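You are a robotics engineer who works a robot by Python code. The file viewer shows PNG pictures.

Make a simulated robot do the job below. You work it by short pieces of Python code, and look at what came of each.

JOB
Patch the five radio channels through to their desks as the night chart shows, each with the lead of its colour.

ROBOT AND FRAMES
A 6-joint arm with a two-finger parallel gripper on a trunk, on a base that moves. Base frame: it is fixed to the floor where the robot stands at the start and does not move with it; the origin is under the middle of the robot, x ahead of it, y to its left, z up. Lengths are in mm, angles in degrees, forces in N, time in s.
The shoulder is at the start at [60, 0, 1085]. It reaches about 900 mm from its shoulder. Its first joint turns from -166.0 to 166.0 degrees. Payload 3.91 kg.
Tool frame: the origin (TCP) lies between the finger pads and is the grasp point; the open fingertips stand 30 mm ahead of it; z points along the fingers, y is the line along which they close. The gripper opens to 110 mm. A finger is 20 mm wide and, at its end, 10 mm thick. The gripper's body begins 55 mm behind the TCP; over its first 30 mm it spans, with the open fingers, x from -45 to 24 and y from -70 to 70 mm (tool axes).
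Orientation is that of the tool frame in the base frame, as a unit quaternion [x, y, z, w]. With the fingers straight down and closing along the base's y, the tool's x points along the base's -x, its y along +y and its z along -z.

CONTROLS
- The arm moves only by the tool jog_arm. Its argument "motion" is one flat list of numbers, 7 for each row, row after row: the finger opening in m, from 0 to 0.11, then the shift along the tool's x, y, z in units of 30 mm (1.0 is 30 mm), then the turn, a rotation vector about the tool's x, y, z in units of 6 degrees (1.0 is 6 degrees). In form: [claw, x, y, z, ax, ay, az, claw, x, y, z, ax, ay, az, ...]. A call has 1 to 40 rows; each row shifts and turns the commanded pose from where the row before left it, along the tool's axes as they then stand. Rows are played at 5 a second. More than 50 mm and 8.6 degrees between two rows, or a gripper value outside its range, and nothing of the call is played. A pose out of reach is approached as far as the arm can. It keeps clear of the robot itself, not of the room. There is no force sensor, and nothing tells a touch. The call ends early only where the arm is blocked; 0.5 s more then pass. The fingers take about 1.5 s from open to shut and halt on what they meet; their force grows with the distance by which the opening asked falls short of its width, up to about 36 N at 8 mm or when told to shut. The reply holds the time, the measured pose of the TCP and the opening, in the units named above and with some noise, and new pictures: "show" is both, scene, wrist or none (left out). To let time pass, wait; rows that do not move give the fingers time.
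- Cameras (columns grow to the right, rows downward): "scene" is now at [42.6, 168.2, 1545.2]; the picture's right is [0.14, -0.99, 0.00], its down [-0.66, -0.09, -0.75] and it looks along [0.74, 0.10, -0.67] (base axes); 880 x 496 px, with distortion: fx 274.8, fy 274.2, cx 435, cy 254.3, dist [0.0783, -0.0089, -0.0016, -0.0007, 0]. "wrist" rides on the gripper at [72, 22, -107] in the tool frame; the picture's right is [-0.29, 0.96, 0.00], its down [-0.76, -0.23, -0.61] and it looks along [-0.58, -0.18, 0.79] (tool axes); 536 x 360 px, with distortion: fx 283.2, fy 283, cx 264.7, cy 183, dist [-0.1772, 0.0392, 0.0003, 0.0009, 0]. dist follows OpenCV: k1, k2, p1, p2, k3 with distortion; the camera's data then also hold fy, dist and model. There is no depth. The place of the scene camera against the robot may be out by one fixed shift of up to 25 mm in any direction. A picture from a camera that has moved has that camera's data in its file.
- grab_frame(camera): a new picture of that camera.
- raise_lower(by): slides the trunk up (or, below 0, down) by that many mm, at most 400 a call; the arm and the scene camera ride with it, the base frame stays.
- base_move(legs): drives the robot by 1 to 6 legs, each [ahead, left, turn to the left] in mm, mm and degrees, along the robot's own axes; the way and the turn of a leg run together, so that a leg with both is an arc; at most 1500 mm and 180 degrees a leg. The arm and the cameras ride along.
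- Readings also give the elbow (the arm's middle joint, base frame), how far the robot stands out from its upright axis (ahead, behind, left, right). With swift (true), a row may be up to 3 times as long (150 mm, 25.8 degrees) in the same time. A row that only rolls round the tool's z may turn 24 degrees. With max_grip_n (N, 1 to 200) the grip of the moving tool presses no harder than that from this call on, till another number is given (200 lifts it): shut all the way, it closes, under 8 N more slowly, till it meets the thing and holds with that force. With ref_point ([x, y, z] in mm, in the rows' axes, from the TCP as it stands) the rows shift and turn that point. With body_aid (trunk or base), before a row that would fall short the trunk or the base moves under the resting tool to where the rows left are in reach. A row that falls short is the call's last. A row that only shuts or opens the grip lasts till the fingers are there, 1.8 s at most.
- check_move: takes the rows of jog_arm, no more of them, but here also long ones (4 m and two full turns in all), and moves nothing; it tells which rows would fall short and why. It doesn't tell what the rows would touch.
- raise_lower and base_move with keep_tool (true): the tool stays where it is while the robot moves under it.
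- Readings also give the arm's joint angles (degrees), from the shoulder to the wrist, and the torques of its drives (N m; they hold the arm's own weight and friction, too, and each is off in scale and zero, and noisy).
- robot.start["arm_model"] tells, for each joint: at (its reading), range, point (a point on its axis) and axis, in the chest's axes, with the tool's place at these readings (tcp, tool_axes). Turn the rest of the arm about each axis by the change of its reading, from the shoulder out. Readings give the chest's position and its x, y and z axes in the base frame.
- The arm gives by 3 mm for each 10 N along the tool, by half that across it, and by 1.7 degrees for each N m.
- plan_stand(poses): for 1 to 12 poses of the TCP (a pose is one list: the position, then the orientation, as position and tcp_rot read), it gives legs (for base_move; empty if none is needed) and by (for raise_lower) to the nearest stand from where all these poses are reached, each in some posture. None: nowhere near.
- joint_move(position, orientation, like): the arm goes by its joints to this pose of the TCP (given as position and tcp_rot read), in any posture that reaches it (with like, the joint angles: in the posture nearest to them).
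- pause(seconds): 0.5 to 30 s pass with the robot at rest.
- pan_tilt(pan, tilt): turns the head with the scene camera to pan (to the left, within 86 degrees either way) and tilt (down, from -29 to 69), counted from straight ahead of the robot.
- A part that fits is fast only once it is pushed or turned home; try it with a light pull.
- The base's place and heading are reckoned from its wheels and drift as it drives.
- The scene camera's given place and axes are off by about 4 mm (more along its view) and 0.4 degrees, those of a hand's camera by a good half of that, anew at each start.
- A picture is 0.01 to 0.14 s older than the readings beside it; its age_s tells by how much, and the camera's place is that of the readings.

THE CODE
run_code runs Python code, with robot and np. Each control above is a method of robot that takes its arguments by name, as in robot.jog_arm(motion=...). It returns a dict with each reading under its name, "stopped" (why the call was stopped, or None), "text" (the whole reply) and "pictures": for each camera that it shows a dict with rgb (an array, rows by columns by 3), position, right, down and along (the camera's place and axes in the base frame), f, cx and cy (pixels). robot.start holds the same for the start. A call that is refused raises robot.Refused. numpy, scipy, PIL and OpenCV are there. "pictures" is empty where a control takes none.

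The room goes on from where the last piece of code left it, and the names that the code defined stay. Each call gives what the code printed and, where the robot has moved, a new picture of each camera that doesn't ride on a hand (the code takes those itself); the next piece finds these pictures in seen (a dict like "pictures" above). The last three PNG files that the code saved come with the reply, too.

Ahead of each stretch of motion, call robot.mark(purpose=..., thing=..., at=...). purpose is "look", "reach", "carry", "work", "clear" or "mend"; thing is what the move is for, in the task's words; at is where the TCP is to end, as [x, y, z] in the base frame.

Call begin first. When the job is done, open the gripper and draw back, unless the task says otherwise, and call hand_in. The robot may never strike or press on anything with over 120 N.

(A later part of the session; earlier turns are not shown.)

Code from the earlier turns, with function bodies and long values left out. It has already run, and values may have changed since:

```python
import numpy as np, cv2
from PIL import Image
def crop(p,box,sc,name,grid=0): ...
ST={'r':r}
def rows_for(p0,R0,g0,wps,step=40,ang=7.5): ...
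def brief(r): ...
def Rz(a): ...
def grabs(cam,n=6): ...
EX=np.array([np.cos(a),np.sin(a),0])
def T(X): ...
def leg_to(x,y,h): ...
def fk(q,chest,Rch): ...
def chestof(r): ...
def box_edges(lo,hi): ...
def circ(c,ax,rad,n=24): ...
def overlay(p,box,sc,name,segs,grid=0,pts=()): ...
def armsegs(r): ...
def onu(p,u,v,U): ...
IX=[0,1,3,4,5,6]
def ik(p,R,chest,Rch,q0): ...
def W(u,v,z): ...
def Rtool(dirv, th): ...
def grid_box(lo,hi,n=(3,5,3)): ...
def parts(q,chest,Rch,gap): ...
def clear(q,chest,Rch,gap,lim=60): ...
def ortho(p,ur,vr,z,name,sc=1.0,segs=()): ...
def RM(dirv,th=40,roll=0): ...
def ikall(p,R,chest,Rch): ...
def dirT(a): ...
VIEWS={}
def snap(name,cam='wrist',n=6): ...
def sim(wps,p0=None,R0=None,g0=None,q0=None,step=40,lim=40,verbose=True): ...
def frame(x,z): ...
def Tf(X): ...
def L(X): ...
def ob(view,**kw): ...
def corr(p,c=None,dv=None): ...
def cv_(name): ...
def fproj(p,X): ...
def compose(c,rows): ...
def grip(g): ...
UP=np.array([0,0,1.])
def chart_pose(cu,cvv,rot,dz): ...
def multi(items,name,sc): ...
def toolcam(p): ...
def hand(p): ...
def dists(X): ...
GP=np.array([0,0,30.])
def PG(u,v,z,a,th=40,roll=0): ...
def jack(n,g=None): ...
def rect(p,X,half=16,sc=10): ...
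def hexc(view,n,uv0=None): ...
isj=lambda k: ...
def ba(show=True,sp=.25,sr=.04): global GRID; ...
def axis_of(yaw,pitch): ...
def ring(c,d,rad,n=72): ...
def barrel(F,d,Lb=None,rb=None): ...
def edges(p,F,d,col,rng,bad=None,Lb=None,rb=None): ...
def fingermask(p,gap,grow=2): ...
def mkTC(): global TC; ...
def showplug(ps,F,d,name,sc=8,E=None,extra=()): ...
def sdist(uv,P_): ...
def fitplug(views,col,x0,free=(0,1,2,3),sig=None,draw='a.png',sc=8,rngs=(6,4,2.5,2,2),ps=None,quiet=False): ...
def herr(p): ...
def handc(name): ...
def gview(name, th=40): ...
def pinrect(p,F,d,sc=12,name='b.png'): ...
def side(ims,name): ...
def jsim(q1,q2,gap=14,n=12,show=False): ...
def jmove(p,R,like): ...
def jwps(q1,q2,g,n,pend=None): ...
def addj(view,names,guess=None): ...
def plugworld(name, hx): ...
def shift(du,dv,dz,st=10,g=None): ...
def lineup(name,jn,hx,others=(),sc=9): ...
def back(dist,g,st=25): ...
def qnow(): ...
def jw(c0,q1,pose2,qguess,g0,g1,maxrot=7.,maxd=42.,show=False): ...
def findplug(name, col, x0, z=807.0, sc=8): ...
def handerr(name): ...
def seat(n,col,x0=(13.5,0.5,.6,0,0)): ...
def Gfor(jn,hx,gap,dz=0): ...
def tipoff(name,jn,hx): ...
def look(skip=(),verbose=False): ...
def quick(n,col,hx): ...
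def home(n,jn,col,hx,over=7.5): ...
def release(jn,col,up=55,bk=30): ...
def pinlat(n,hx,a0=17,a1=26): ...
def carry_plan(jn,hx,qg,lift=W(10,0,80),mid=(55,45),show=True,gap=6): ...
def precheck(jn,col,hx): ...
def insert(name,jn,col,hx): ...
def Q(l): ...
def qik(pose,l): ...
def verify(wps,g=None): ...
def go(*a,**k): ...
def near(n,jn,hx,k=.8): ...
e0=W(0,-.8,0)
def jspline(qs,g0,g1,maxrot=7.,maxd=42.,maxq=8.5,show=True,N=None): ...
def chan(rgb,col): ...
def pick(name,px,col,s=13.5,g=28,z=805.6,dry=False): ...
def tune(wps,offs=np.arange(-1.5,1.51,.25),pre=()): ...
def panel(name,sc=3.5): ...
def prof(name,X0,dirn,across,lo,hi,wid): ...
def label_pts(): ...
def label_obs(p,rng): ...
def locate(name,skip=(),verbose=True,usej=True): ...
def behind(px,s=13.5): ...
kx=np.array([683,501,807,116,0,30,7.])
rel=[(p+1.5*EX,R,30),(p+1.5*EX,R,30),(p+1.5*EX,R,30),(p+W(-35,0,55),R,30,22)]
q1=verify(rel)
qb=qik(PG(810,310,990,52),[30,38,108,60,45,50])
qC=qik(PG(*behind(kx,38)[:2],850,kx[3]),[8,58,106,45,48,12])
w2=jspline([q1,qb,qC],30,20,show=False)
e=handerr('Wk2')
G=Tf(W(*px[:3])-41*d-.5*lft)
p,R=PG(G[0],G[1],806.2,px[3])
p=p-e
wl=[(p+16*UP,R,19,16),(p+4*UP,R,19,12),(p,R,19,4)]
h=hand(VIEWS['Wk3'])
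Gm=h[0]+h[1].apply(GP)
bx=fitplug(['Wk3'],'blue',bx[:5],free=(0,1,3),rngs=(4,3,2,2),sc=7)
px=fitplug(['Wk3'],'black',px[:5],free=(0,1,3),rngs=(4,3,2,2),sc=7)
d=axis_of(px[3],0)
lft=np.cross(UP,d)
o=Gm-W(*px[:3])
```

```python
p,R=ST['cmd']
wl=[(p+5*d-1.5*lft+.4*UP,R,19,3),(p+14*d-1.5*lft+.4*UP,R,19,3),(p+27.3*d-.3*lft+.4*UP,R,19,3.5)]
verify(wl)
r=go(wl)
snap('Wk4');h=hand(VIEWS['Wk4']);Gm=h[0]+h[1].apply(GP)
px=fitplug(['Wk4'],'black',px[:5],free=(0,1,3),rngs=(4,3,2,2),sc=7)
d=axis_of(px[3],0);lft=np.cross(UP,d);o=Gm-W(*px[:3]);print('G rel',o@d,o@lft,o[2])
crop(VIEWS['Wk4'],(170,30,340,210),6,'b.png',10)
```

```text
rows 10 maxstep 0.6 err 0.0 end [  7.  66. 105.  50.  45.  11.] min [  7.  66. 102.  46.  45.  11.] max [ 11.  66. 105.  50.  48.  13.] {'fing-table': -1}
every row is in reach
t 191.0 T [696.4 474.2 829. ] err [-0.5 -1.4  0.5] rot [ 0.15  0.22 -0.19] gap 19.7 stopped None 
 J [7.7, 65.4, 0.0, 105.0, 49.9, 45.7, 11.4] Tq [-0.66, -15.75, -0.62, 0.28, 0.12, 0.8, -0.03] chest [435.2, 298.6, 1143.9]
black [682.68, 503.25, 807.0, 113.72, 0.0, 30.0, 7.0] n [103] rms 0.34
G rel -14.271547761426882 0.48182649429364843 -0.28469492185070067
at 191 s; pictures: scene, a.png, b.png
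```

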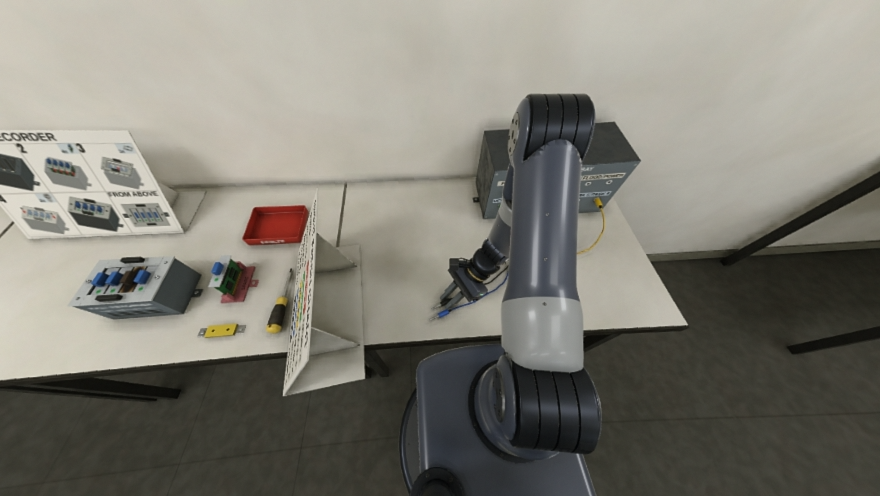

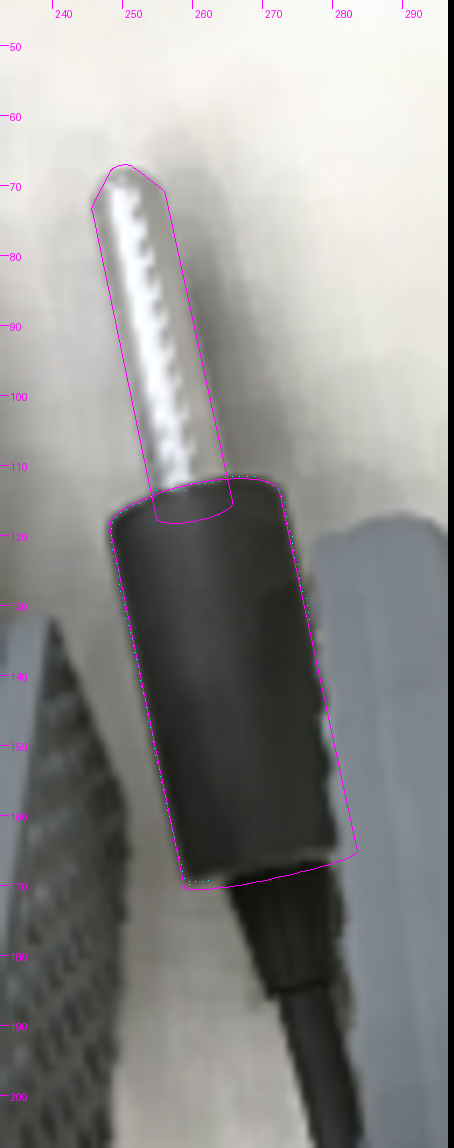

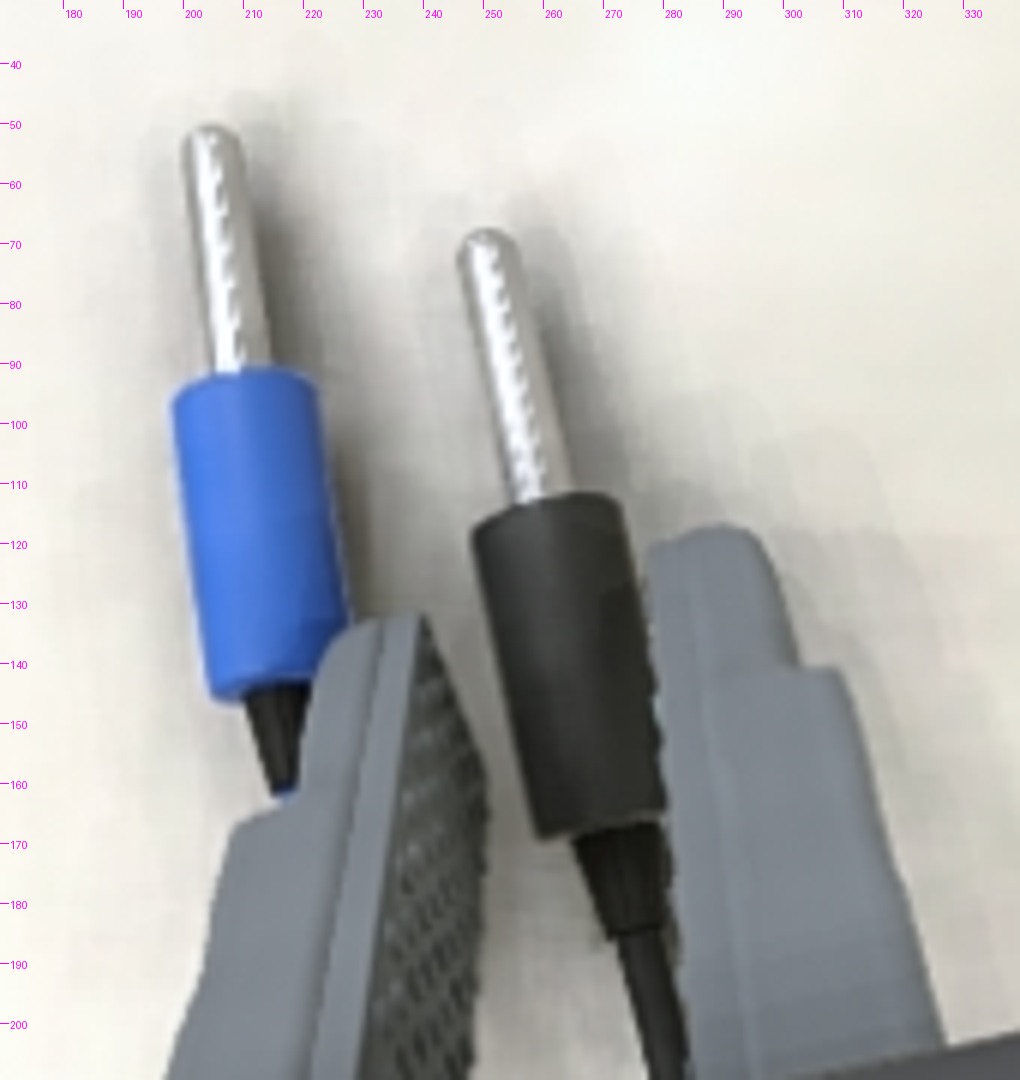

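```python
r=go([(*ST['cmd'],19)],extra=grip(0))
snap('Wk2g');hx=seat('Wk2g','black');print(hx)
def follow(pts,q=None):
    q=qnow() if q is None else q;ch=chestof(ST['r']);out=[];pts=np.array(pts,float)
    for a_,b_ in zip(pts,pts[1:]):
        for t in np.linspace(0,1,21)[1:]:
            x=a_+(b_-a_)*t;res=ik(*PG(*x),*ch,q);q=res[0]
        print(b_,q[IX].round(),np.round(res[1:],1) if len(res)>1 and np.isscalar(res[1]) else '');out.append(q.copy())
    return out
qs=follow([(688,490,807,114),(675,450,865,122),(640,320,890,160),(640,190,910,200),(700,70,940,250),(790,-10,968,300),(860,-40,972,335),(910,-44,970,360)])
print(qik(Gfor('U6',hx,45,25),[49,60,62,-130,-39,-83]).round())
```

```text
t 191.7 T [696.3 474.4 829. ] err [-0.6 -1.1  0.5] rot [ 0.15  0.22 -0.19] gap 13.6 stopped None 
 J [7.7, 65.4, 0.0, 105.0, 49.9, 45.7, 11.3] Tq [-0.1, -15.23, -0.68, 0.44, -0.05, 0.73, 0.02] chest [434.5, 298.5, 1145.0]
black [13.97, 0.69, 0.6, 0.0, 0.0, 30.0, 7.0] n [40] rms 0.33
[13.97126679  0.69341043  0.6         0.          0.         30.
  7.        ]
[675. 450. 865. 122.] [ 13.  56. 107.  35.  53.  15.] [0.]
[640. 320. 890. 160.] [ 20.  53. 101.   1.  66.   1.] [0.]
[640. 190. 910. 200.] [ 23.  51. 100. -29.  64. -22.] [0.]
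[700.  70. 940. 250.] [ 29.  45. 103. -63.  46. -47.] [0.]
[790. -10. 968. 300.] [ 43.  43.  99. -93.  11. -73.] [0.]
[860. -40. 972. 335.] [  51.   50.   83. -122.  -18.  -76.] [0.]
[910. -44. 970. 360.] [  52.   59.   64. -130.  -41.  -86.] [0.]
[  52.   59.    0.   64. -130.  -41.  -86.]
at 192 s; pictures: scene, a.png
```

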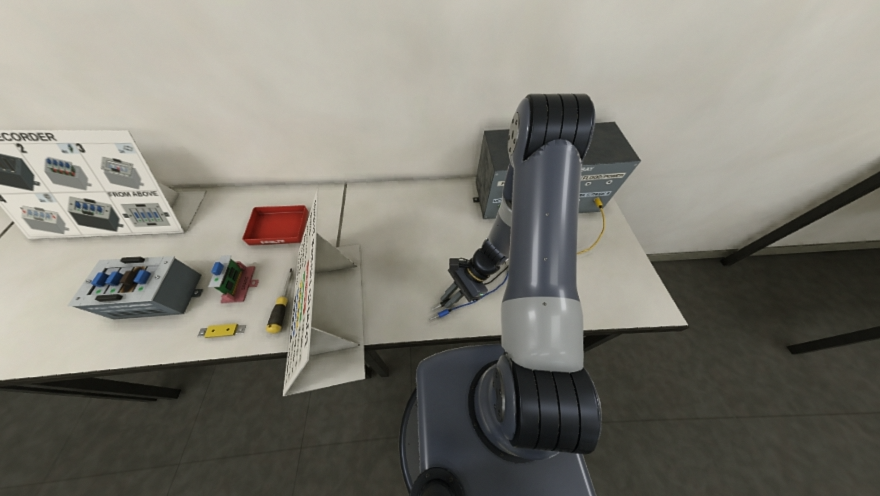

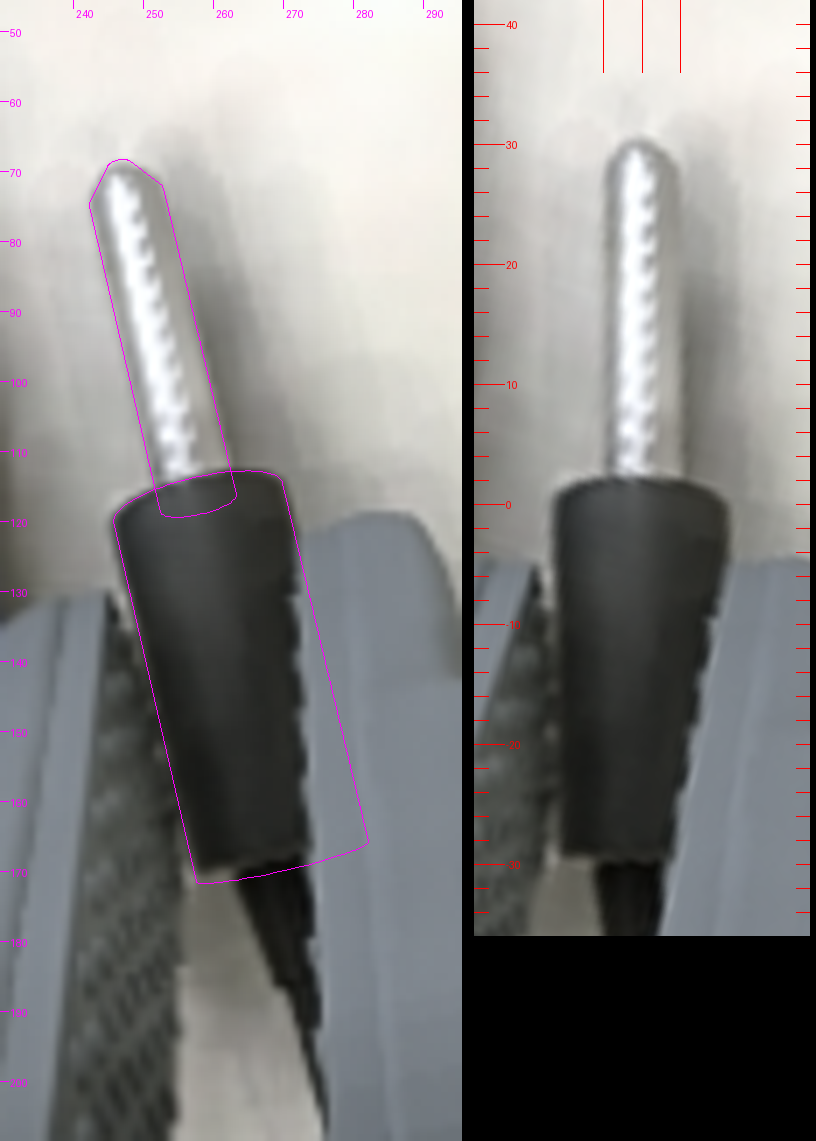

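```python
qe=qik(Gfor('U6',hx,45,25),[52,59,64,-130,-41,-86])
w2=jspline([qnow(),qs[0],qs[1],qs[2],qs[3],Q([43,43,98,-96,9,-72]),qe],0,0,maxrot=7.3,N=(955,147,870))
print(len(rows_for(*ST['cmd'],ST['g'],w2)))
w3=tune(w2)
pz=Gfor('U6',hx,7);wps=w3+[(pz[0]-e0+W(-14,0,5),pz[1],0,26),(pz[0]-e0,pz[1],0,7)]
verify(w3,14);verify(wps,14)
```

```text
[674. 448. 866.] dir 122 pitch 0 [ 13.  56. 107.  35.  53.  15.] 412
   [651. 402. 880.] dir 137 pitch 1 [ 16.  54. 105.  20.  60.  11.] 397
   [644. 352. 887.] dir 151 pitch 1 [ 18.  54. 102.   8.  65.   5.] 373
   [638. 300. 891.] dir 166 pitch -1 [ 20.  53. 100.  -4.  66.  -2.] 353
   [636. 252. 897.] dir -180 pitch -1 [ 21.  52. 100. -14.  65. -10.] 337
   [638. 207. 906.] dir -165 pitch -1 [ 23.  51. 100. -25.  65. -19.] 324
   [645. 162. 918.] dir -151 pitch 1 [ 24.  50. 100. -35.  63. -26.] 314
   [658. 123. 927.] dir -136 pitch 1 [ 26.  48. 101. -46.  58. -34.] 303
   [679.  92. 934.] dir -122 pitch 0 [ 27.  46. 103. -55.  51. -41.] 289
   [705.  65. 941.] dir -107 pitch 0 [ 29.  45. 103. -65.  44. -48.] 273
   [734.  36. 948.] dir -93 pitch 0 [ 33.  44. 102. -74.  36. -55.] 259
   [762.  11. 958.] dir -78 pitch 0 [ 37.  44. 101. -83.  25. -63.] 252
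   [789.  -7. 968.] dir -64 pitch 0 [ 41.  43.  99. -92.  14. -70.] 247
   [818. -12. 978.] dir -49 pitch 1 [  44.   43.   96. -101.    3.  -74.] 236
   [849. -19. 984.] dir -35 pitch 2 [  47.   45.   91. -109.   -9.  -79.] 227
   [876. -28. 984.] dir -21 pitch 2 [  50.   49.   82. -118.  -21.  -83.] 223
   [900. -40. 976.] dir -7 pitch 1 [  52.   55.   71. -126.  -34.  -85.] 222
   [910. -45. 969.] dir 0 pitch 0 [  52.   59.   64. -130.  -41.  -86.] 221
rows 35 {'fing-table': 36} J5 near 0 [np.float64(8.7), np.float64(3.1), np.float64(-3.1), np.float64(-8.8)]
36
-1.50+ -1.25+ -1.00+ -0.75+ -0.50+ -0.25+ 0.00+ 0.25- 0.50- 0.75- 1.00- 1.25- 1.50-
offset -0.75 width 7
rows 36 maxstep 76.1 err 0.8 end [  52.   59.   64. -130.  -41.  -86.] min [   7.   43.   64. -164.  -41.  -90.] max [ 52.  66. 107.  50.  66.  15.] {'fing-table': 36}
every row is in reach
rows 41 maxstep 76.1 err 0.8 end [  49.   65.   57. -131.  -40.  -82.] min [   7.   43.   57. -164.  -41.  -90.] max [ 52.  66. 107.  50.  66.  15.] {'fing-table': 36}
at 192 s; pictures: scene
```

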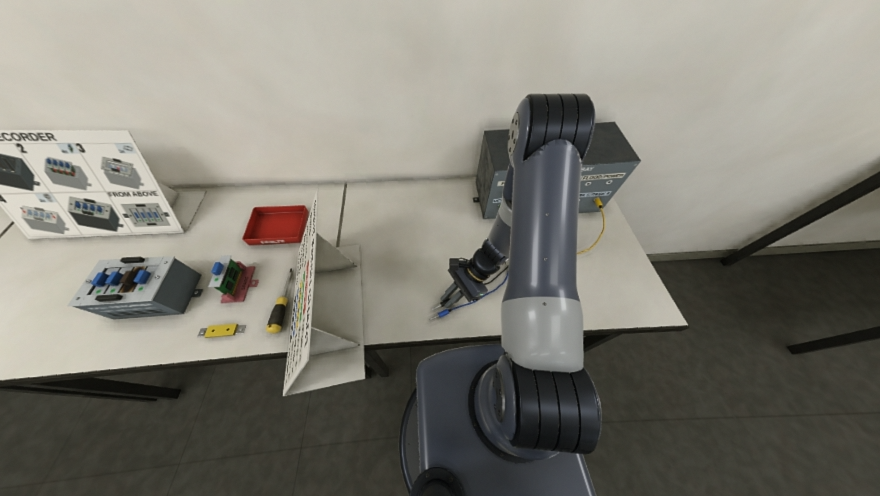

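```python
qe=qik(Gfor('U6',hx,36,16),[52,59,64,-130,-41,-86])
w2=jspline([qnow(),qs[0],qs[1],qs[2],qs[3],Q([43,43,98,-96,9,-72]),qe],0,0,maxrot=7.0,N=(955,147,870),show=False)
print(len(rows_for(*ST['cmd'],ST['g'],w2)))
w3=tune(w2)
pz=Gfor('U6',hx,7);wps=w3+[(pz[0]-e0+W(-12,0,4),pz[1],0,26),(pz[0]-e0,pz[1],0,7)]
verify(w3,14);verify(wps,14)
for w in wps[-9:]: print(Tf(w[0]+w[1].apply(GP)).round())
```

```text
rows 37 {'fing-table': 36} J5 near 0 [np.float64(8.5), np.float64(3.1), np.float64(-2.7), np.float64(-7.6)]
37
-1.50- -1.25+ -1.00+ -0.75+ -0.50+ -0.25+ 0.00- 0.25- 0.50- 0.75- 1.00- 1.25- 1.50-
offset -0.75 width 5
rows 37 maxstep 31.1 err 0.0 end [  52.   61.   62. -130.  -41.  -85.] min [   7.   43.   62. -130.  -41.  -92.] max [ 52.  66. 107.  50.  66.  15.] {'fing-table': 36}
every row is in reach
rows 40 maxstep 31.1 err 0.0 end [  49.   65.   57. -131.  -40.  -82.] min [   7.   43.   57. -131.  -41.  -92.] max [ 52.  66. 107.  50.  66.  15.] {'fing-table': 36}
every row is in reach
[850. -19. 984.]
[863. -22. 984.]
[875. -26. 982.]
[887. -31. 979.]
[898. -36. 975.]
[909. -41. 969.]
[919. -45. 960.]
[936. -44. 948.]
[948. -44. 944.]
at 192 s; pictures: scene
```

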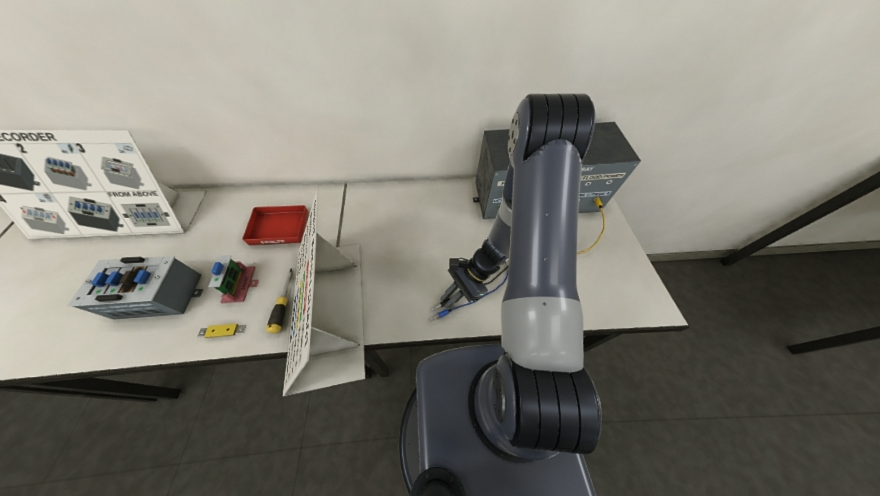

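```python
robot.mark(purpose='carry',thing='black plug to the POWER jack',at=L(wps[-1][0]))
r=go(wps)
n,hx=precheck('U6','black',hx)
snap('S93','scene',6)
ortho(cv_('S93'),(580,1000),(-100,580),807,'c.png',1.8)
```

```text
t 200.2 T [929.9 -45.5 966.2] err [ 1.2 -1.4 -0.8] rot [ 0.02 -0.07  0.04] gap 13.7 stopped None 
 J [49.4, 64.9, 0.0, 56.7, -131.8, -40.3, -81.6] Tq [0.28, -22.34, -0.68, -7.34, 0.48, -0.01, 0.01] chest [434.8, 297.1, 1143.2]
W68 ['L5', 'U4', 'U5', 'U6'] edges 144 med 0.1 dv [-0.04 -0.29  0.3 ] sd [0.29 0.24 0.24]
seat [13.84  0.79  0.6  -1.53] pinlat -0.05 tip-jack [-6.  -2.3 -0.3]
at 200 s; pictures: scene, a.png, b.png, c.png
```

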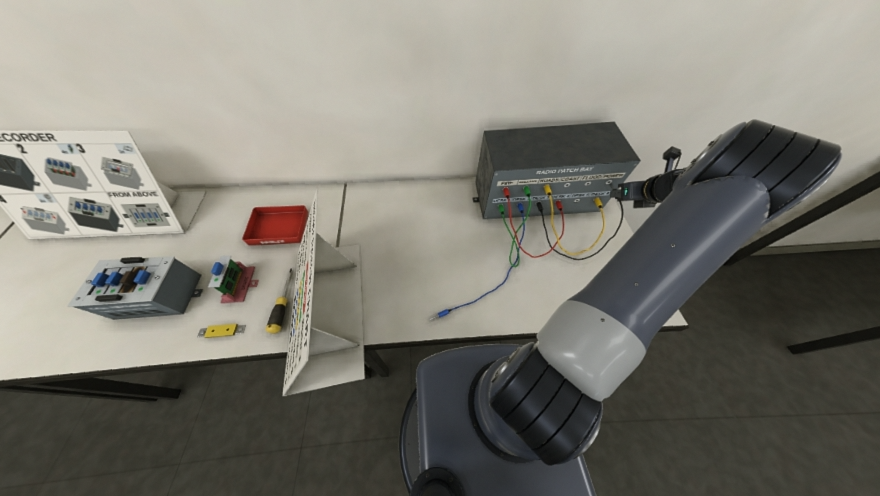

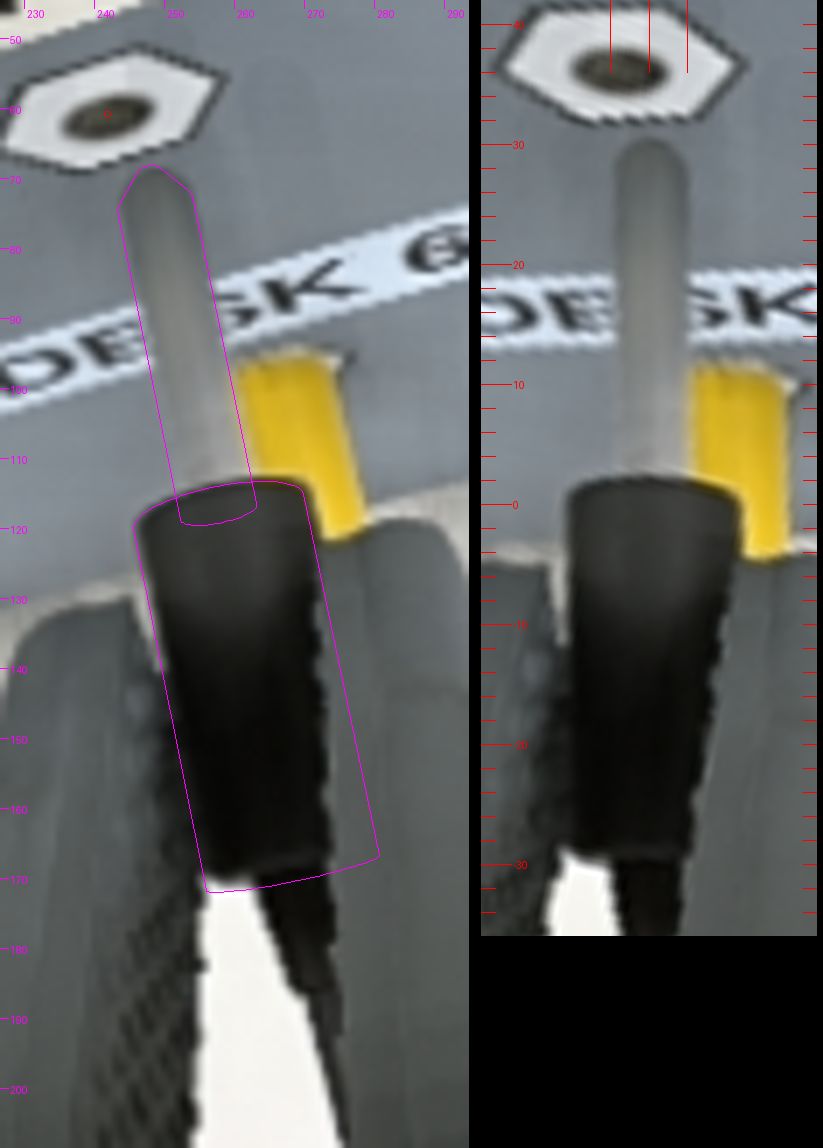

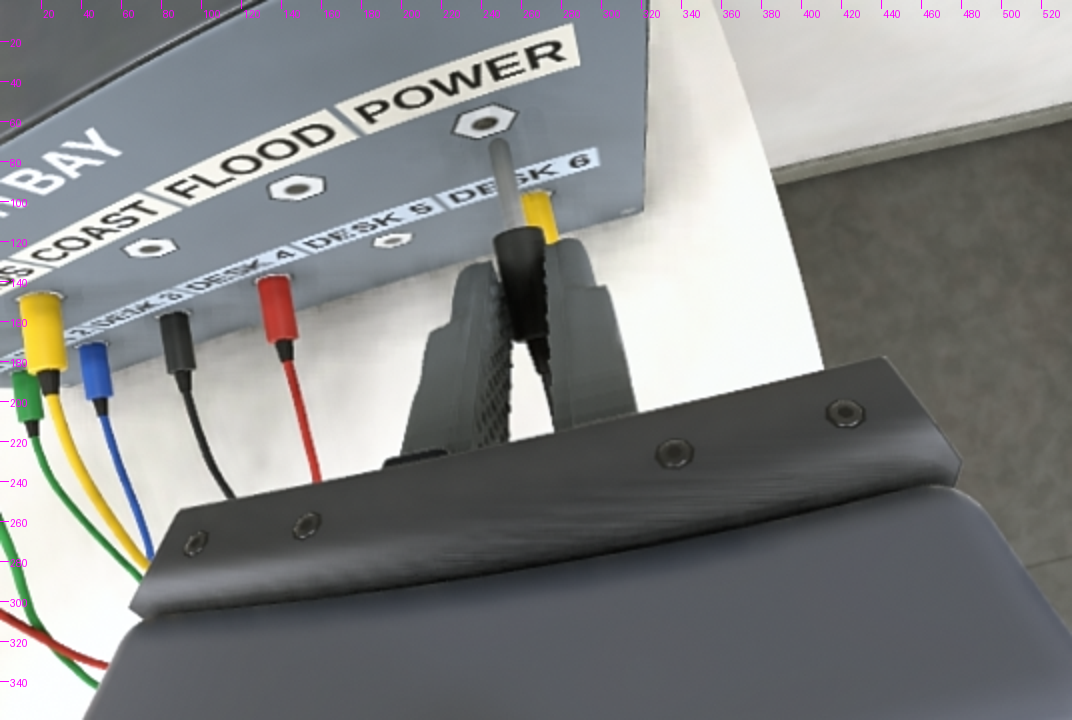

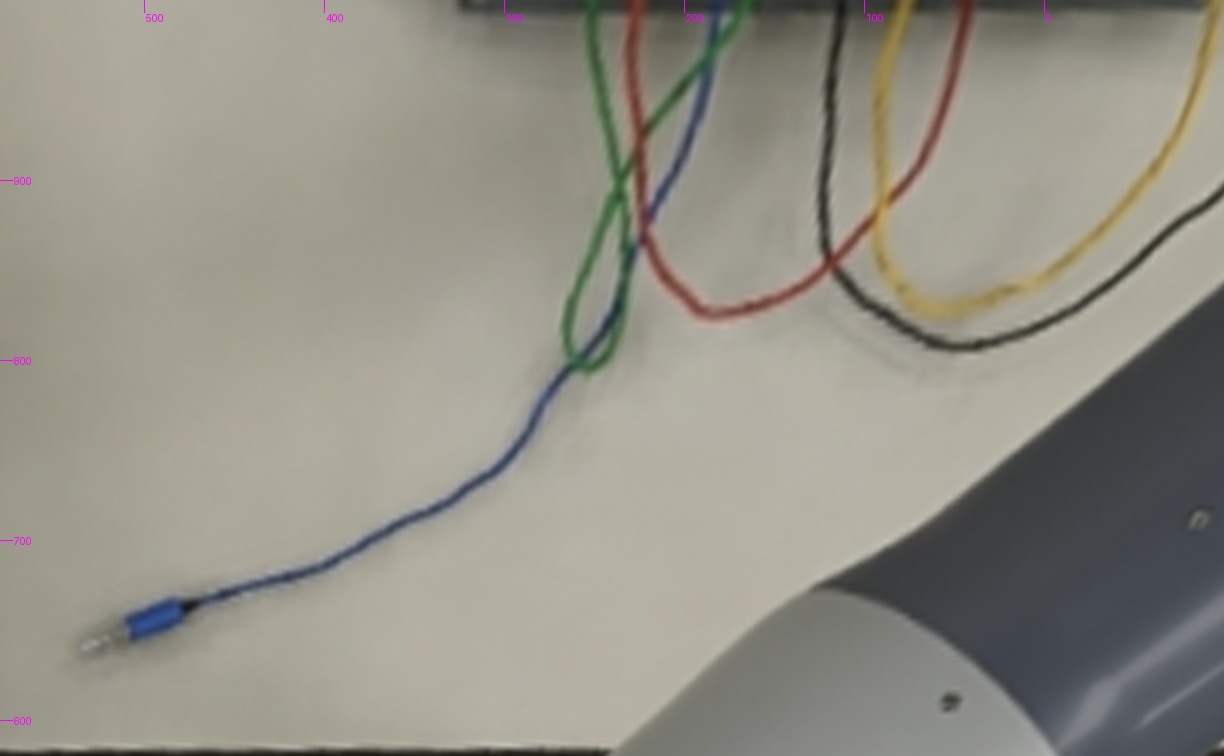

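```python
n=near(n,'U6',hx)
t=tipoff(n,'U6',hx)[1]
if max(abs(t[1]),abs(t[2]+.3))<1.6:
    ok=insert(n,'U6','black',hx);print(ok)
```

```text
t 201.1 T [932.5 -44.5 966.3] err [ 0.7 -2.2 -0.7] rot [ 0.02 -0.07  0.04] gap 13.7 stopped None 
 J [49.1, 64.9, 0.0, 56.6, -131.8, -40.1, -81.3] Tq [-0.05, -22.38, -0.62, -6.86, 0.52, 0.11, -0.03] chest [434.8, 297.1, 1143.2]
W69 ['L5', 'U4', 'U5', 'U6'] edges 144 med 0.1 dv [ 1.5  -0.57  0.9 ] sd [0.28 0.24 0.23]
near [-3.3 -0.3 -0.4]
t 202.3 T [942.6 -45.1 966.1] err [ 1.5 -1.3 -0.9] rot [ 0.   -0.22  0.16] gap 13.7 stopped None 
 J [48.8, 66.2, 0.0, 53.7, -133.0, -42.0, -80.5] Tq [-0.36, -22.41, -0.74, -7.0, 0.53, 0.17, -0.01] chest [434.8, 297.1, 1143.2]
entered [ 5.5 -0.  -0.1] seat [13.94  0.66]
t 204.4 T [965.6 -45.1 966.6] err [-7.8 -1.3 -0.4] rot [ 0.43 -0.73  0.18] gap 13.7 stopped None 
 J [47.0, 69.4, 0.0, 46.8, -137.0, -44.1, -74.3] Tq [-5.71, -24.99, -0.58, -13.26, 1.97, 2.39, 0.01] chest [432.6, 297.8, 1143.5]
pressed [30.  -0.5  0.3] seat [13.94  0.47] lag 7.8
t 205.1 T [965.4 -44.9 966.1] err [ 1.8 -1.1 -0.9] rot [-0.   -0.18  0.17] gap 13.7 stopped None 
 J [47.1, 68.8, 0.0, 48.2, -135.6, -43.0, -75.8] Tq [1.07, -22.8, -0.7, -7.09, 0.31, 0.46, -0.04] chest [435.1, 297.4, 1144.5]
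pulled [30.1 -0.5  0.3] seat [13.94  0.46] lag -1.8
True
at 205 s; pictures: scene, a.png
```

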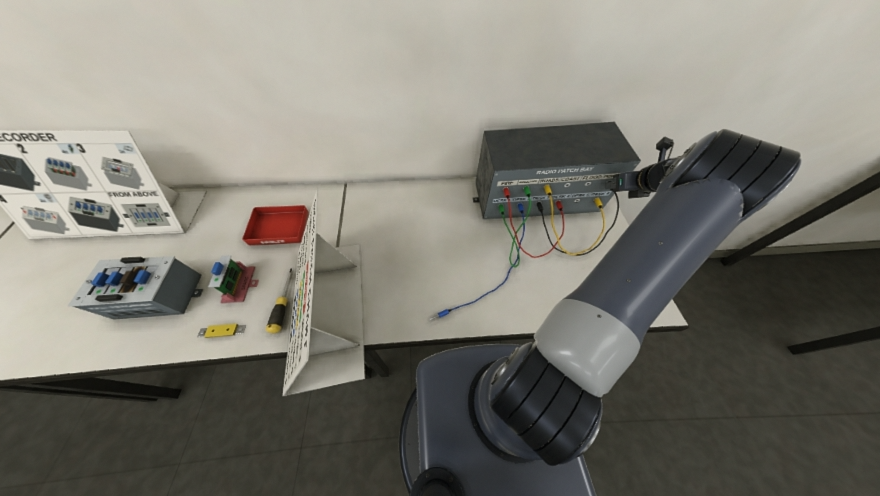

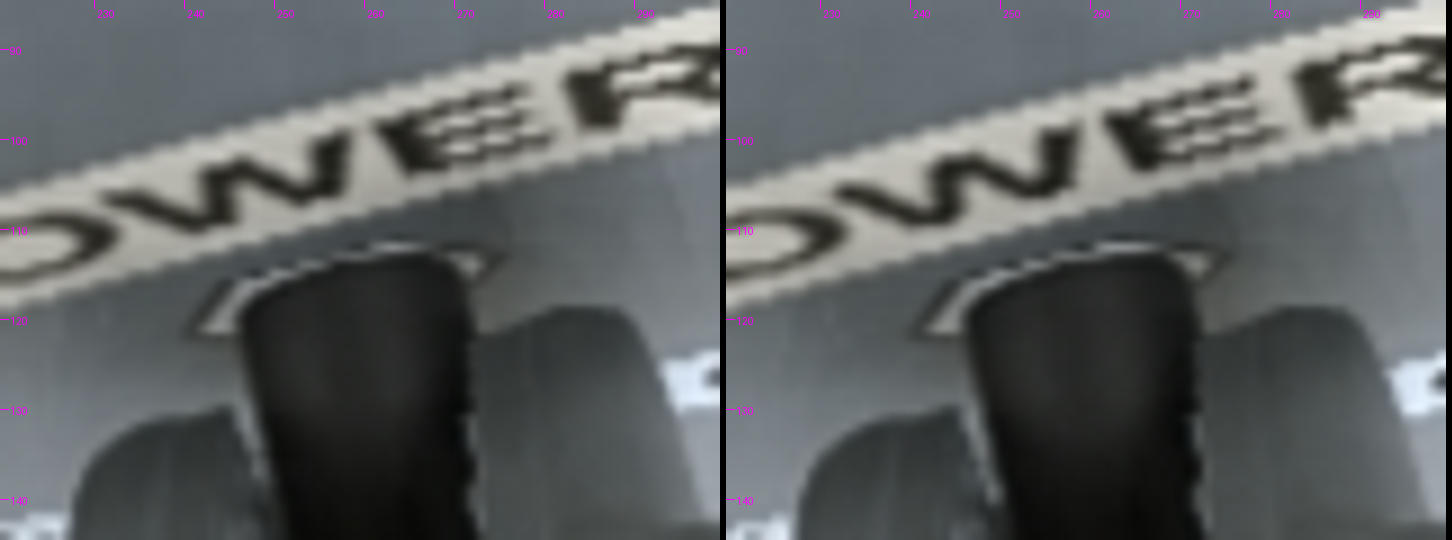

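```python
snap('S94','scene',8)
bx=findplug('S94','blue',[651,509,807,114]);print(bx)
bx[0]-=1.5;bx[1]+=3
p,R=ST['cmd']
rel=[(p+1.5*EX,R,30),(p+1.5*EX,R,30),(p+1.5*EX,R,30),(p+W(-35,0,55),R,30,22)]
q1=verify(rel);print(q1.round())
qC=qik(PG(*behind(bx)[:2],852,bx[3]),[8,58,110,45,45,12]);print(qC.round())
w2=jspline([q1,Q([43,43,92,-104,-5,-76]),Q([27,42,107,-45,40,-42]),qC],30,28)
w3=tune_from=None
```

```text
blue [651.06, 506.98, 807.0, 111.61, 0.0, 30.0, 7.0] n [27] rms 0.22
[651.05651099 506.98216174 807.         111.60781404   0.
  30.           7.        ]
rows 7 maxstep 2.3 err 0.0 end [  50.   60.   57. -136.  -45.  -78.] min [  47.   60.   49. -136.  -45.  -78.] max [  50.   68.   57. -135.  -43.  -77.] {'fing-bay': 6}
every row is in reach
[  50.   60.    0.   57. -136.  -45.  -78.]
[  8.  57.   0. 116.  54.  44.  10.]
   [ 935.  -24. 1012.] dir -10 pitch 4 [  48.   52.   71. -126.  -31.  -77.] 
   [ 910.   -9. 1016.] dir -23 pitch 5 [  46.   46.   82. -117.  -19.  -77.] 
   [8.800e+02 1.000e+00 1.008e+03] dir -35 pitch 4 [  44.   43.   90. -107.   -8.  -76.] 
   [851.   7. 989.] dir -49 pitch 2 [ 41.  43.  95. -97.   3. -74.] 
   [821.  14. 974.] dir -62 pitch 0 [ 39.  42.  98. -88.  12. -70.] 
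   [790.  27. 962.] dir -76 pitch -2 [ 36.  42. 101. -79.  20. -65.] 
   [760.  46. 951.] dir -89 pitch -5 [ 34.  42. 103. -71.  27. -59.] 
   [730.  73. 941.] dir -102 pitch -7 [ 31.  42. 104. -62.  34. -53.] 
   [706. 107. 930.] dir -116 pitch -10 [ 29.  42. 106. -52.  38. -46.] 
   [691. 150. 918.] dir -128 pitch -15 [ 26.  42. 107. -41.  40. -40.] 
   [680. 195. 905.] dir -142 pitch -19 [ 24.  42. 109. -31.  41. -34.] 
   [669. 241. 894.] dir -156 pitch -21 [ 21.  43. 110. -20.  42. -28.] 
   [659. 287. 884.] dir -171 pitch -21 [ 19.  44. 112.  -9.  42. -22.] 
   [650. 331. 877.] dir 175 pitch -19 [ 17.  46. 113.   2.  43. -17.] 
   [645. 372. 872.] dir 162 pitch -16 [ 15.  48. 114.  13.  43. -11.] 
   [642. 410. 867.] dir 149 pitch -11 [ 13.  50. 115.  23.  44.  -6.] 
   [642. 444. 863.] dir 136 pitch -7 [ 11.  52. 115.  34.  44.  -1.] 
   [647. 473. 858.] dir 124 pitch -3 [  9.  54. 116.  44.  44.   5.] 
   [654. 497. 852.] dir 112 pitch 0 [  8.  57. 116.  54.  44.  10.] 
rows 38 {'fing-bay': 46, 'fing-table': 46} J5 near 0 [np.float64(-8.1), np.float64(-3.0), np.float64(2.5), np.float64(7.2)]
at 205 s; pictures: scene, a.png
```

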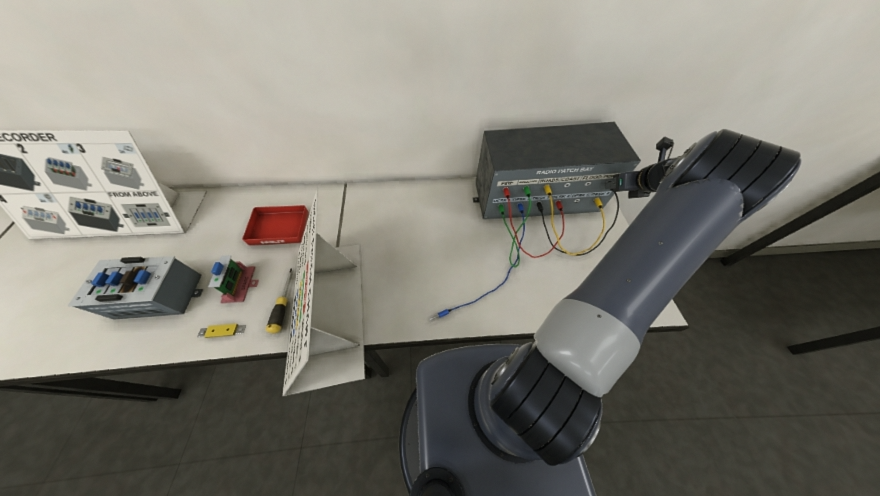

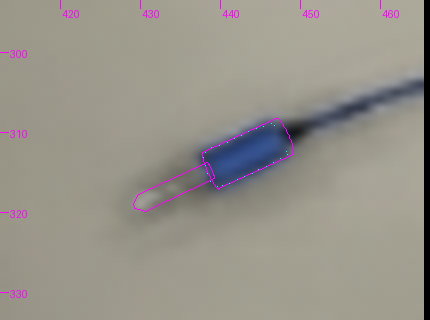

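```python
r=release('U6','black',55,35)
w3=tune(w2);verify(w3)
robot.mark(purpose='reach',thing='loose plug of the blue lead',at=L(PG(*behind(bx)[:2],805.6,bx[3])[0]))
r=go(w3)
snap('Wb2');px=findplug('Wb2','blue',bx);print(px)
crop(VIEWS['Wb2'],(0,0,536,360),2,'b.png',20)
```

```text
t 206.9 T [ 931.5  -45.8 1023.1] err [ 2.9 -2.   1.1] rot [ 0.12 -0.08  0.22] gap 29.8 stopped None 
 J [49.6, 60.0, 0.0, 55.5, -136.1, -45.6, -76.6] Tq [-0.02, -21.36, -0.54, -7.82, 0.41, 0.09, 0.03] chest [434.8, 297.4, 1144.4]
-1.50- -1.25- -1.00+ -0.75+ -0.50+ -0.25- 0.00- 0.25- 0.50- 0.75- 1.00- 1.25- 1.50-
offset -0.75 width 3
rows 38 maxstep 30.6 err 0.0 end [  8.  57. 116.  54.  44.  10.] min [   8.   42.   57. -136.  -45.  -89.] max [ 50.  60. 116.  54.  44.  10.] {}
every row is in reach
t 215.0 T [662.4 476.7 875. ] err [ 0.7 -2.8  0. ] rot [ 0.17 -0.1   0.25] gap 28.4 stopped None 
 J [8.4, 56.5, 0.0, 115.4, 53.1, 44.3, 10.4] Tq [0.38, -14.75, -0.8, 0.2, 0.14, 0.86, -0.05] chest [436.0, 299.1, 1143.3]
blue [649.89, 511.32, 807.0, 110.84, 0.0, 30.0, 7.0] n [75] rms 0.21
[649.88828246 511.31918001 807.         110.83646431   0.
  30.           7.        ]
at 215 s; pictures: scene, a.png, b.png
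```

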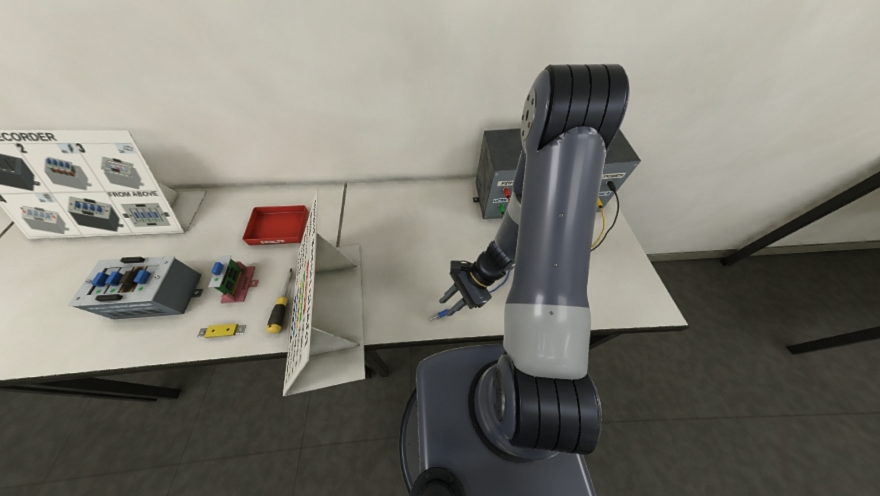

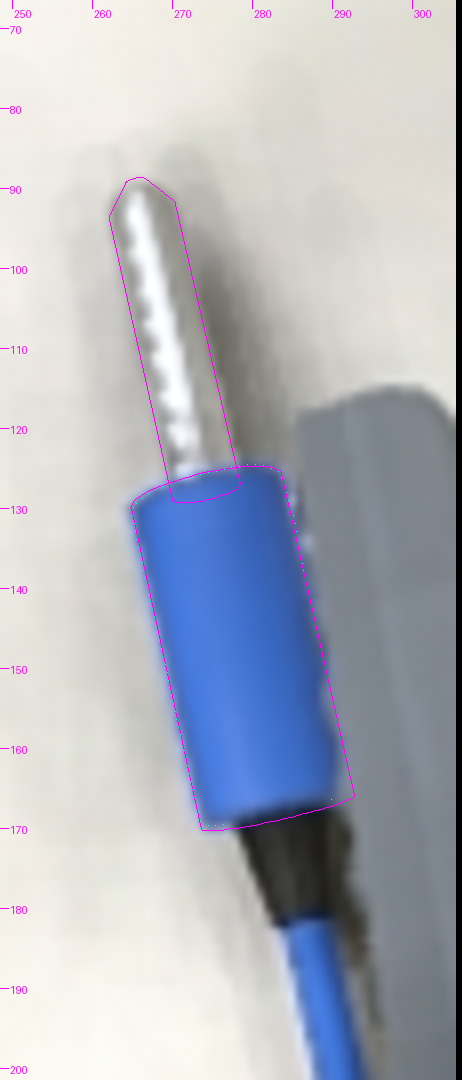

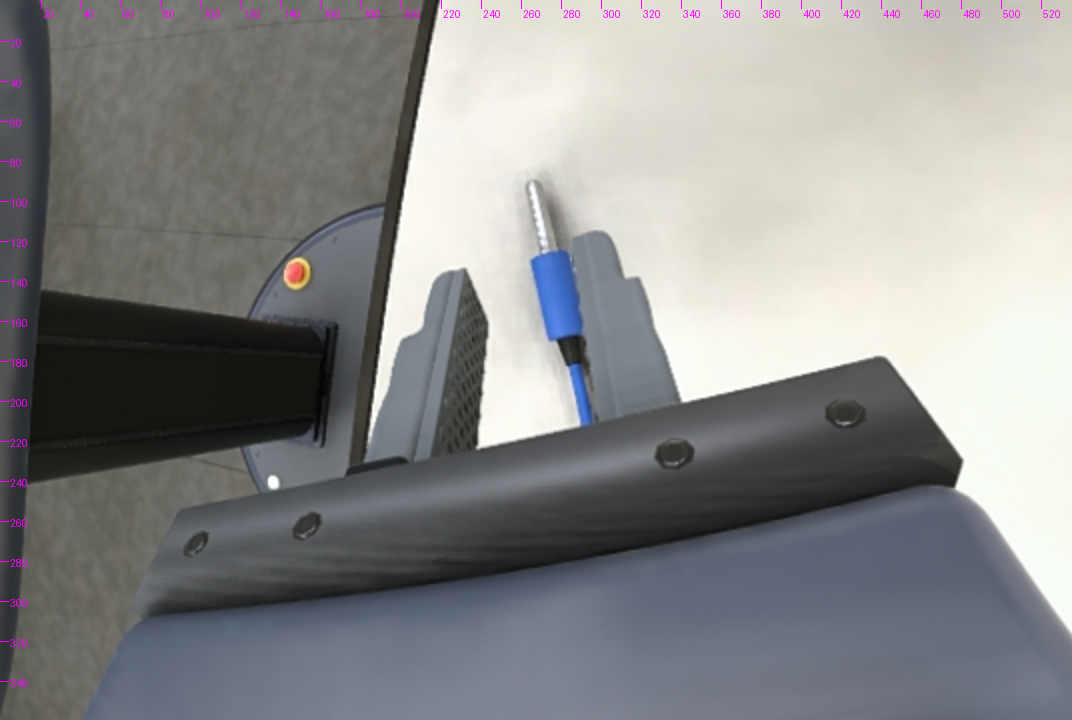

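```python
hx=pick('Wb2',px,'blue');print(hx)
qs=follow([(655,498,807,111),(648,465,865,121),(628,350,885,160),(632,235,905,200),(690,125,940,250),(790,55,970,300),(860,25,972,335),(919,19,960,360)])
qe=qik(Gfor('U5',hx,36,16),qs[-1][IX]);print(qe.round())
w2=jspline([qnow(),qs[0],qs[1],qs[2],qs[3],qs[4],qe],0,0,maxrot=7.0,N=(955,211,870))
print(len(rows_for(*ST['cmd'],ST['g'],w2)))
w3=tune(w2)
pz=Gfor('U5',hx,7);wps=w3+[(pz[0]-e0+W(-12,0.8,4),pz[1],0,26),(pz[0]-e0+W(0,.8,0),pz[1],0,7)]
verify(w3,14);verify(wps,14)
```

```text
t 216.8 T [663.1 481.  829.3] err [ 1.8 -2.3  1. ] rot [ 0.16  0.11 -0.18] gap 13.3 stopped None 
 J [8.0, 65.3, 0.0, 112.1, 59.1, 41.4, 3.5] Tq [-0.31, -13.05, -0.64, 1.8, -0.45, 0.06, 0.06] chest [436.1, 299.1, 1143.3]
G [656.5 498.5 806.3] wanted [654.7 498.7 807. ]
blue [14.21, 0.78, 0.6, 0.0, 0.0, 30.0, 7.0] n [40] rms 0.22
[14.20830724  0.77807386  0.6         0.          0.         30.
  7.        ]
[648. 465. 865. 121.] [ 12.  54. 113.  39.  49.  12.] [0.]
[628. 350. 885. 160.] [ 16.  53. 105.   3.  62.   2.] [0.]
[632. 235. 905. 200.] [ 18.  50. 104. -26.  62. -17.] [0.]
[690. 125. 940. 250.] [ 22.  43. 109. -62.  47. -40.] [0.]
[790.  55. 970. 300.] [  35.   39.  107. -101.   16.  -59.] [0.]
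[860.  25. 972. 335.] [  45.   45.   93. -106.  -13.  -89.] [0.]
[919.  19. 960. 360.] [  47.   55.   75. -123.  -34.  -91.] [0.]
[  47.   55.    0.   75. -123.  -34.  -91.]
   [656. 473. 859.] dir 118 pitch 0 [ 11.  55. 113.  44.  47.  12.] 397
   [632. 441. 874.] dir 131 pitch 1 [ 13.  54. 112.  29.  54.  11.] 397
   [630. 400. 881.] dir 145 pitch 1 [ 15.  53. 107.  16.  59.   7.] 376
   [629. 354. 885.] dir 159 pitch 0 [ 16.  53. 105.   5.  62.   3.] 357
   [625. 312. 888.] dir 173 pitch -1 [ 17.  52. 104.  -6.  62.  -3.] 346
   [626. 274. 894.] dir -174 pitch -1 [ 17.  51. 104. -16.  62. -10.] 336
   [632. 235. 905.] dir -160 pitch 0 [ 18.  50. 104. -26.  62. -17.] 326
   [641. 197. 917.] dir -146 pitch 1 [ 18.  48. 105. -36.  60. -24.] 318
   [654. 166. 927.] dir -132 pitch 1 [ 20.  46. 107. -46.  56. -30.] 310
   [673. 140. 935.] dir -119 pitch 0 [ 21.  44. 109. -56.  50. -36.] 298
   [702. 115. 944.] dir -105 pitch 0 [ 23.  42. 109. -66.  45. -42.] 280
   [734.  88. 955.] dir -91 pitch 1 [ 26.  41. 109. -77.  37. -47.] 267
   [762.  66. 965.] dir -77 pitch 1 [ 30.  40. 108. -89.  29. -52.] 259
   [785.  55. 970.] dir -63 pitch 1 [ 35.  39. 107. -99.  19. -57.] 251
   [808.  54. 969.] dir -50 pitch -1 [  38.   40.  105. -106.    8.  -64.] 236
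   [840.  48. 967.] dir -35 pitch -2 [  41.   42.   99. -113.   -3.  -71.] 222
   [868.  39. 966.] dir -24 pitch -2 [  43.   45.   92. -118.  -13.  -77.] 215
   [895.  28. 963.] dir -12 pitch -2 [  46.   50.   84. -121.  -23.  -84.] 214
   [919.  19. 960.] dir 0 pitch 0 [  47.   55.   75. -123.  -34.  -91.] 215
rows 38 {'fing-table': 30} J5 near 0 [np.float64(8.3), np.float64(3.0), np.float64(-3.0), np.float64(-7.8)]
38
-1.50- -1.25+ -1.00+ -0.75+ -0.50+ -0.25+ 0.00+ 0.25- 0.50- 0.75- 1.00- 1.25- 1.50-
offset -0.625 width 6
rows 38 maxstep 27.6 err 0.0 end [  47.   55.   75. -123.  -34.  -91.] min [   8.   39.   75. -123.  -34.  -91.] max [ 47.  65. 113.  60.  62.  12.] {'fing-table': 30}
every row is in reach
rows 41 maxstep 27.6 err 0.0 end [  45.   59.   70. -125.  -33.  -87.] min [   8.   39.   70. -125.  -34.  -91.] max [ 47.  65. 113.  60.  62.  12.] {'fing-table': 30}
at 217 s; pictures: scene, a.png
```

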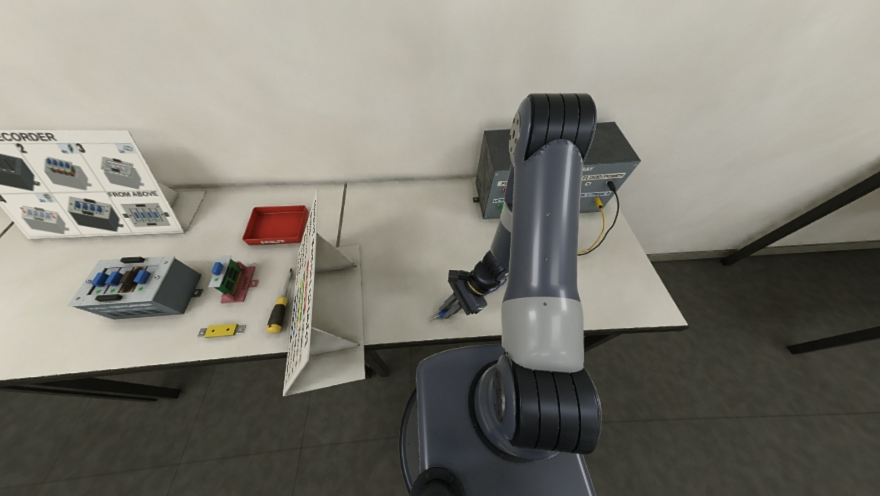

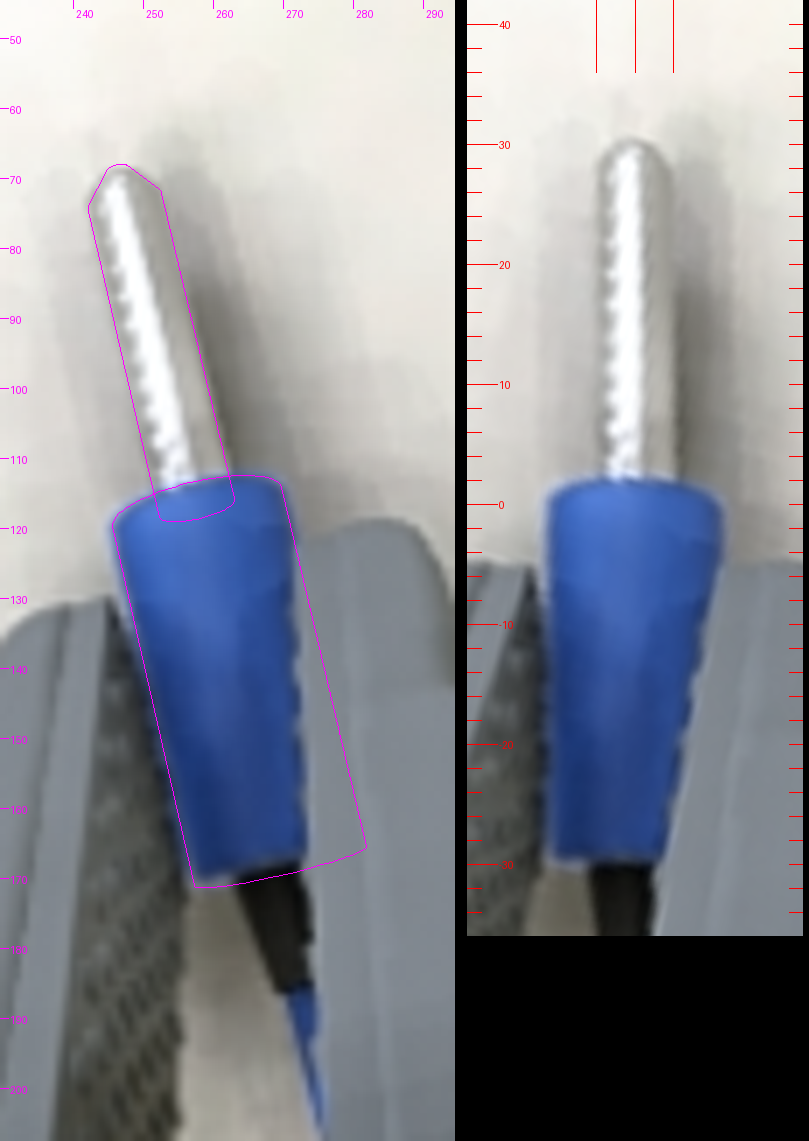

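```python
wps=w3+[(pz[0]-e0+W(-9,0.8,3),pz[1],0,26),(pz[0]-e0+W(0,.8,0),pz[1],0,10)]
verify(wps,14)
robot.mark(purpose='carry',thing='blue plug to the FLOOD jack',at=L(wps[-1][0]))
r=go(wps)
n,hx=precheck('U5','blue',hx)
snap('S95','scene',6)
ortho(cv_('S95'),(580,1000),(-100,580),807,'c.png',1.8)
```

```text
rows 40 maxstep 27.6 err 0.0 end [  45.   59.   70. -125.  -33.  -87.] min [   8.   39.   70. -125.  -34.  -91.] max [ 47.  65. 113.  60.  62.  12.] {'fing-table': 30}
every row is in reach
t 225.3 T [930.5  19.  967. ] err [ 2.1 -1.4  0. ] rot [-0.04 -0.05 -0.1 ] gap 13.3 stopped None 
 J [44.9, 59.0, 0.0, 69.6, -124.9, -33.0, -87.0] Tq [-0.07, -21.36, -0.58, -6.27, 0.51, 0.11, -0.06] chest [436.1, 296.8, 1143.8]
W73 ['L5', 'U4', 'U5'] edges 164 med 0.1 dv [ 1.1  -1.7   0.35] sd [0.25 0.23 0.19]
seat [13.95  0.69  0.6   0.37] pinlat 0.75 tip-jack [-6.4 -0.8 -0.7]
at 225 s; pictures: scene, a.png, b.png, c.png
```

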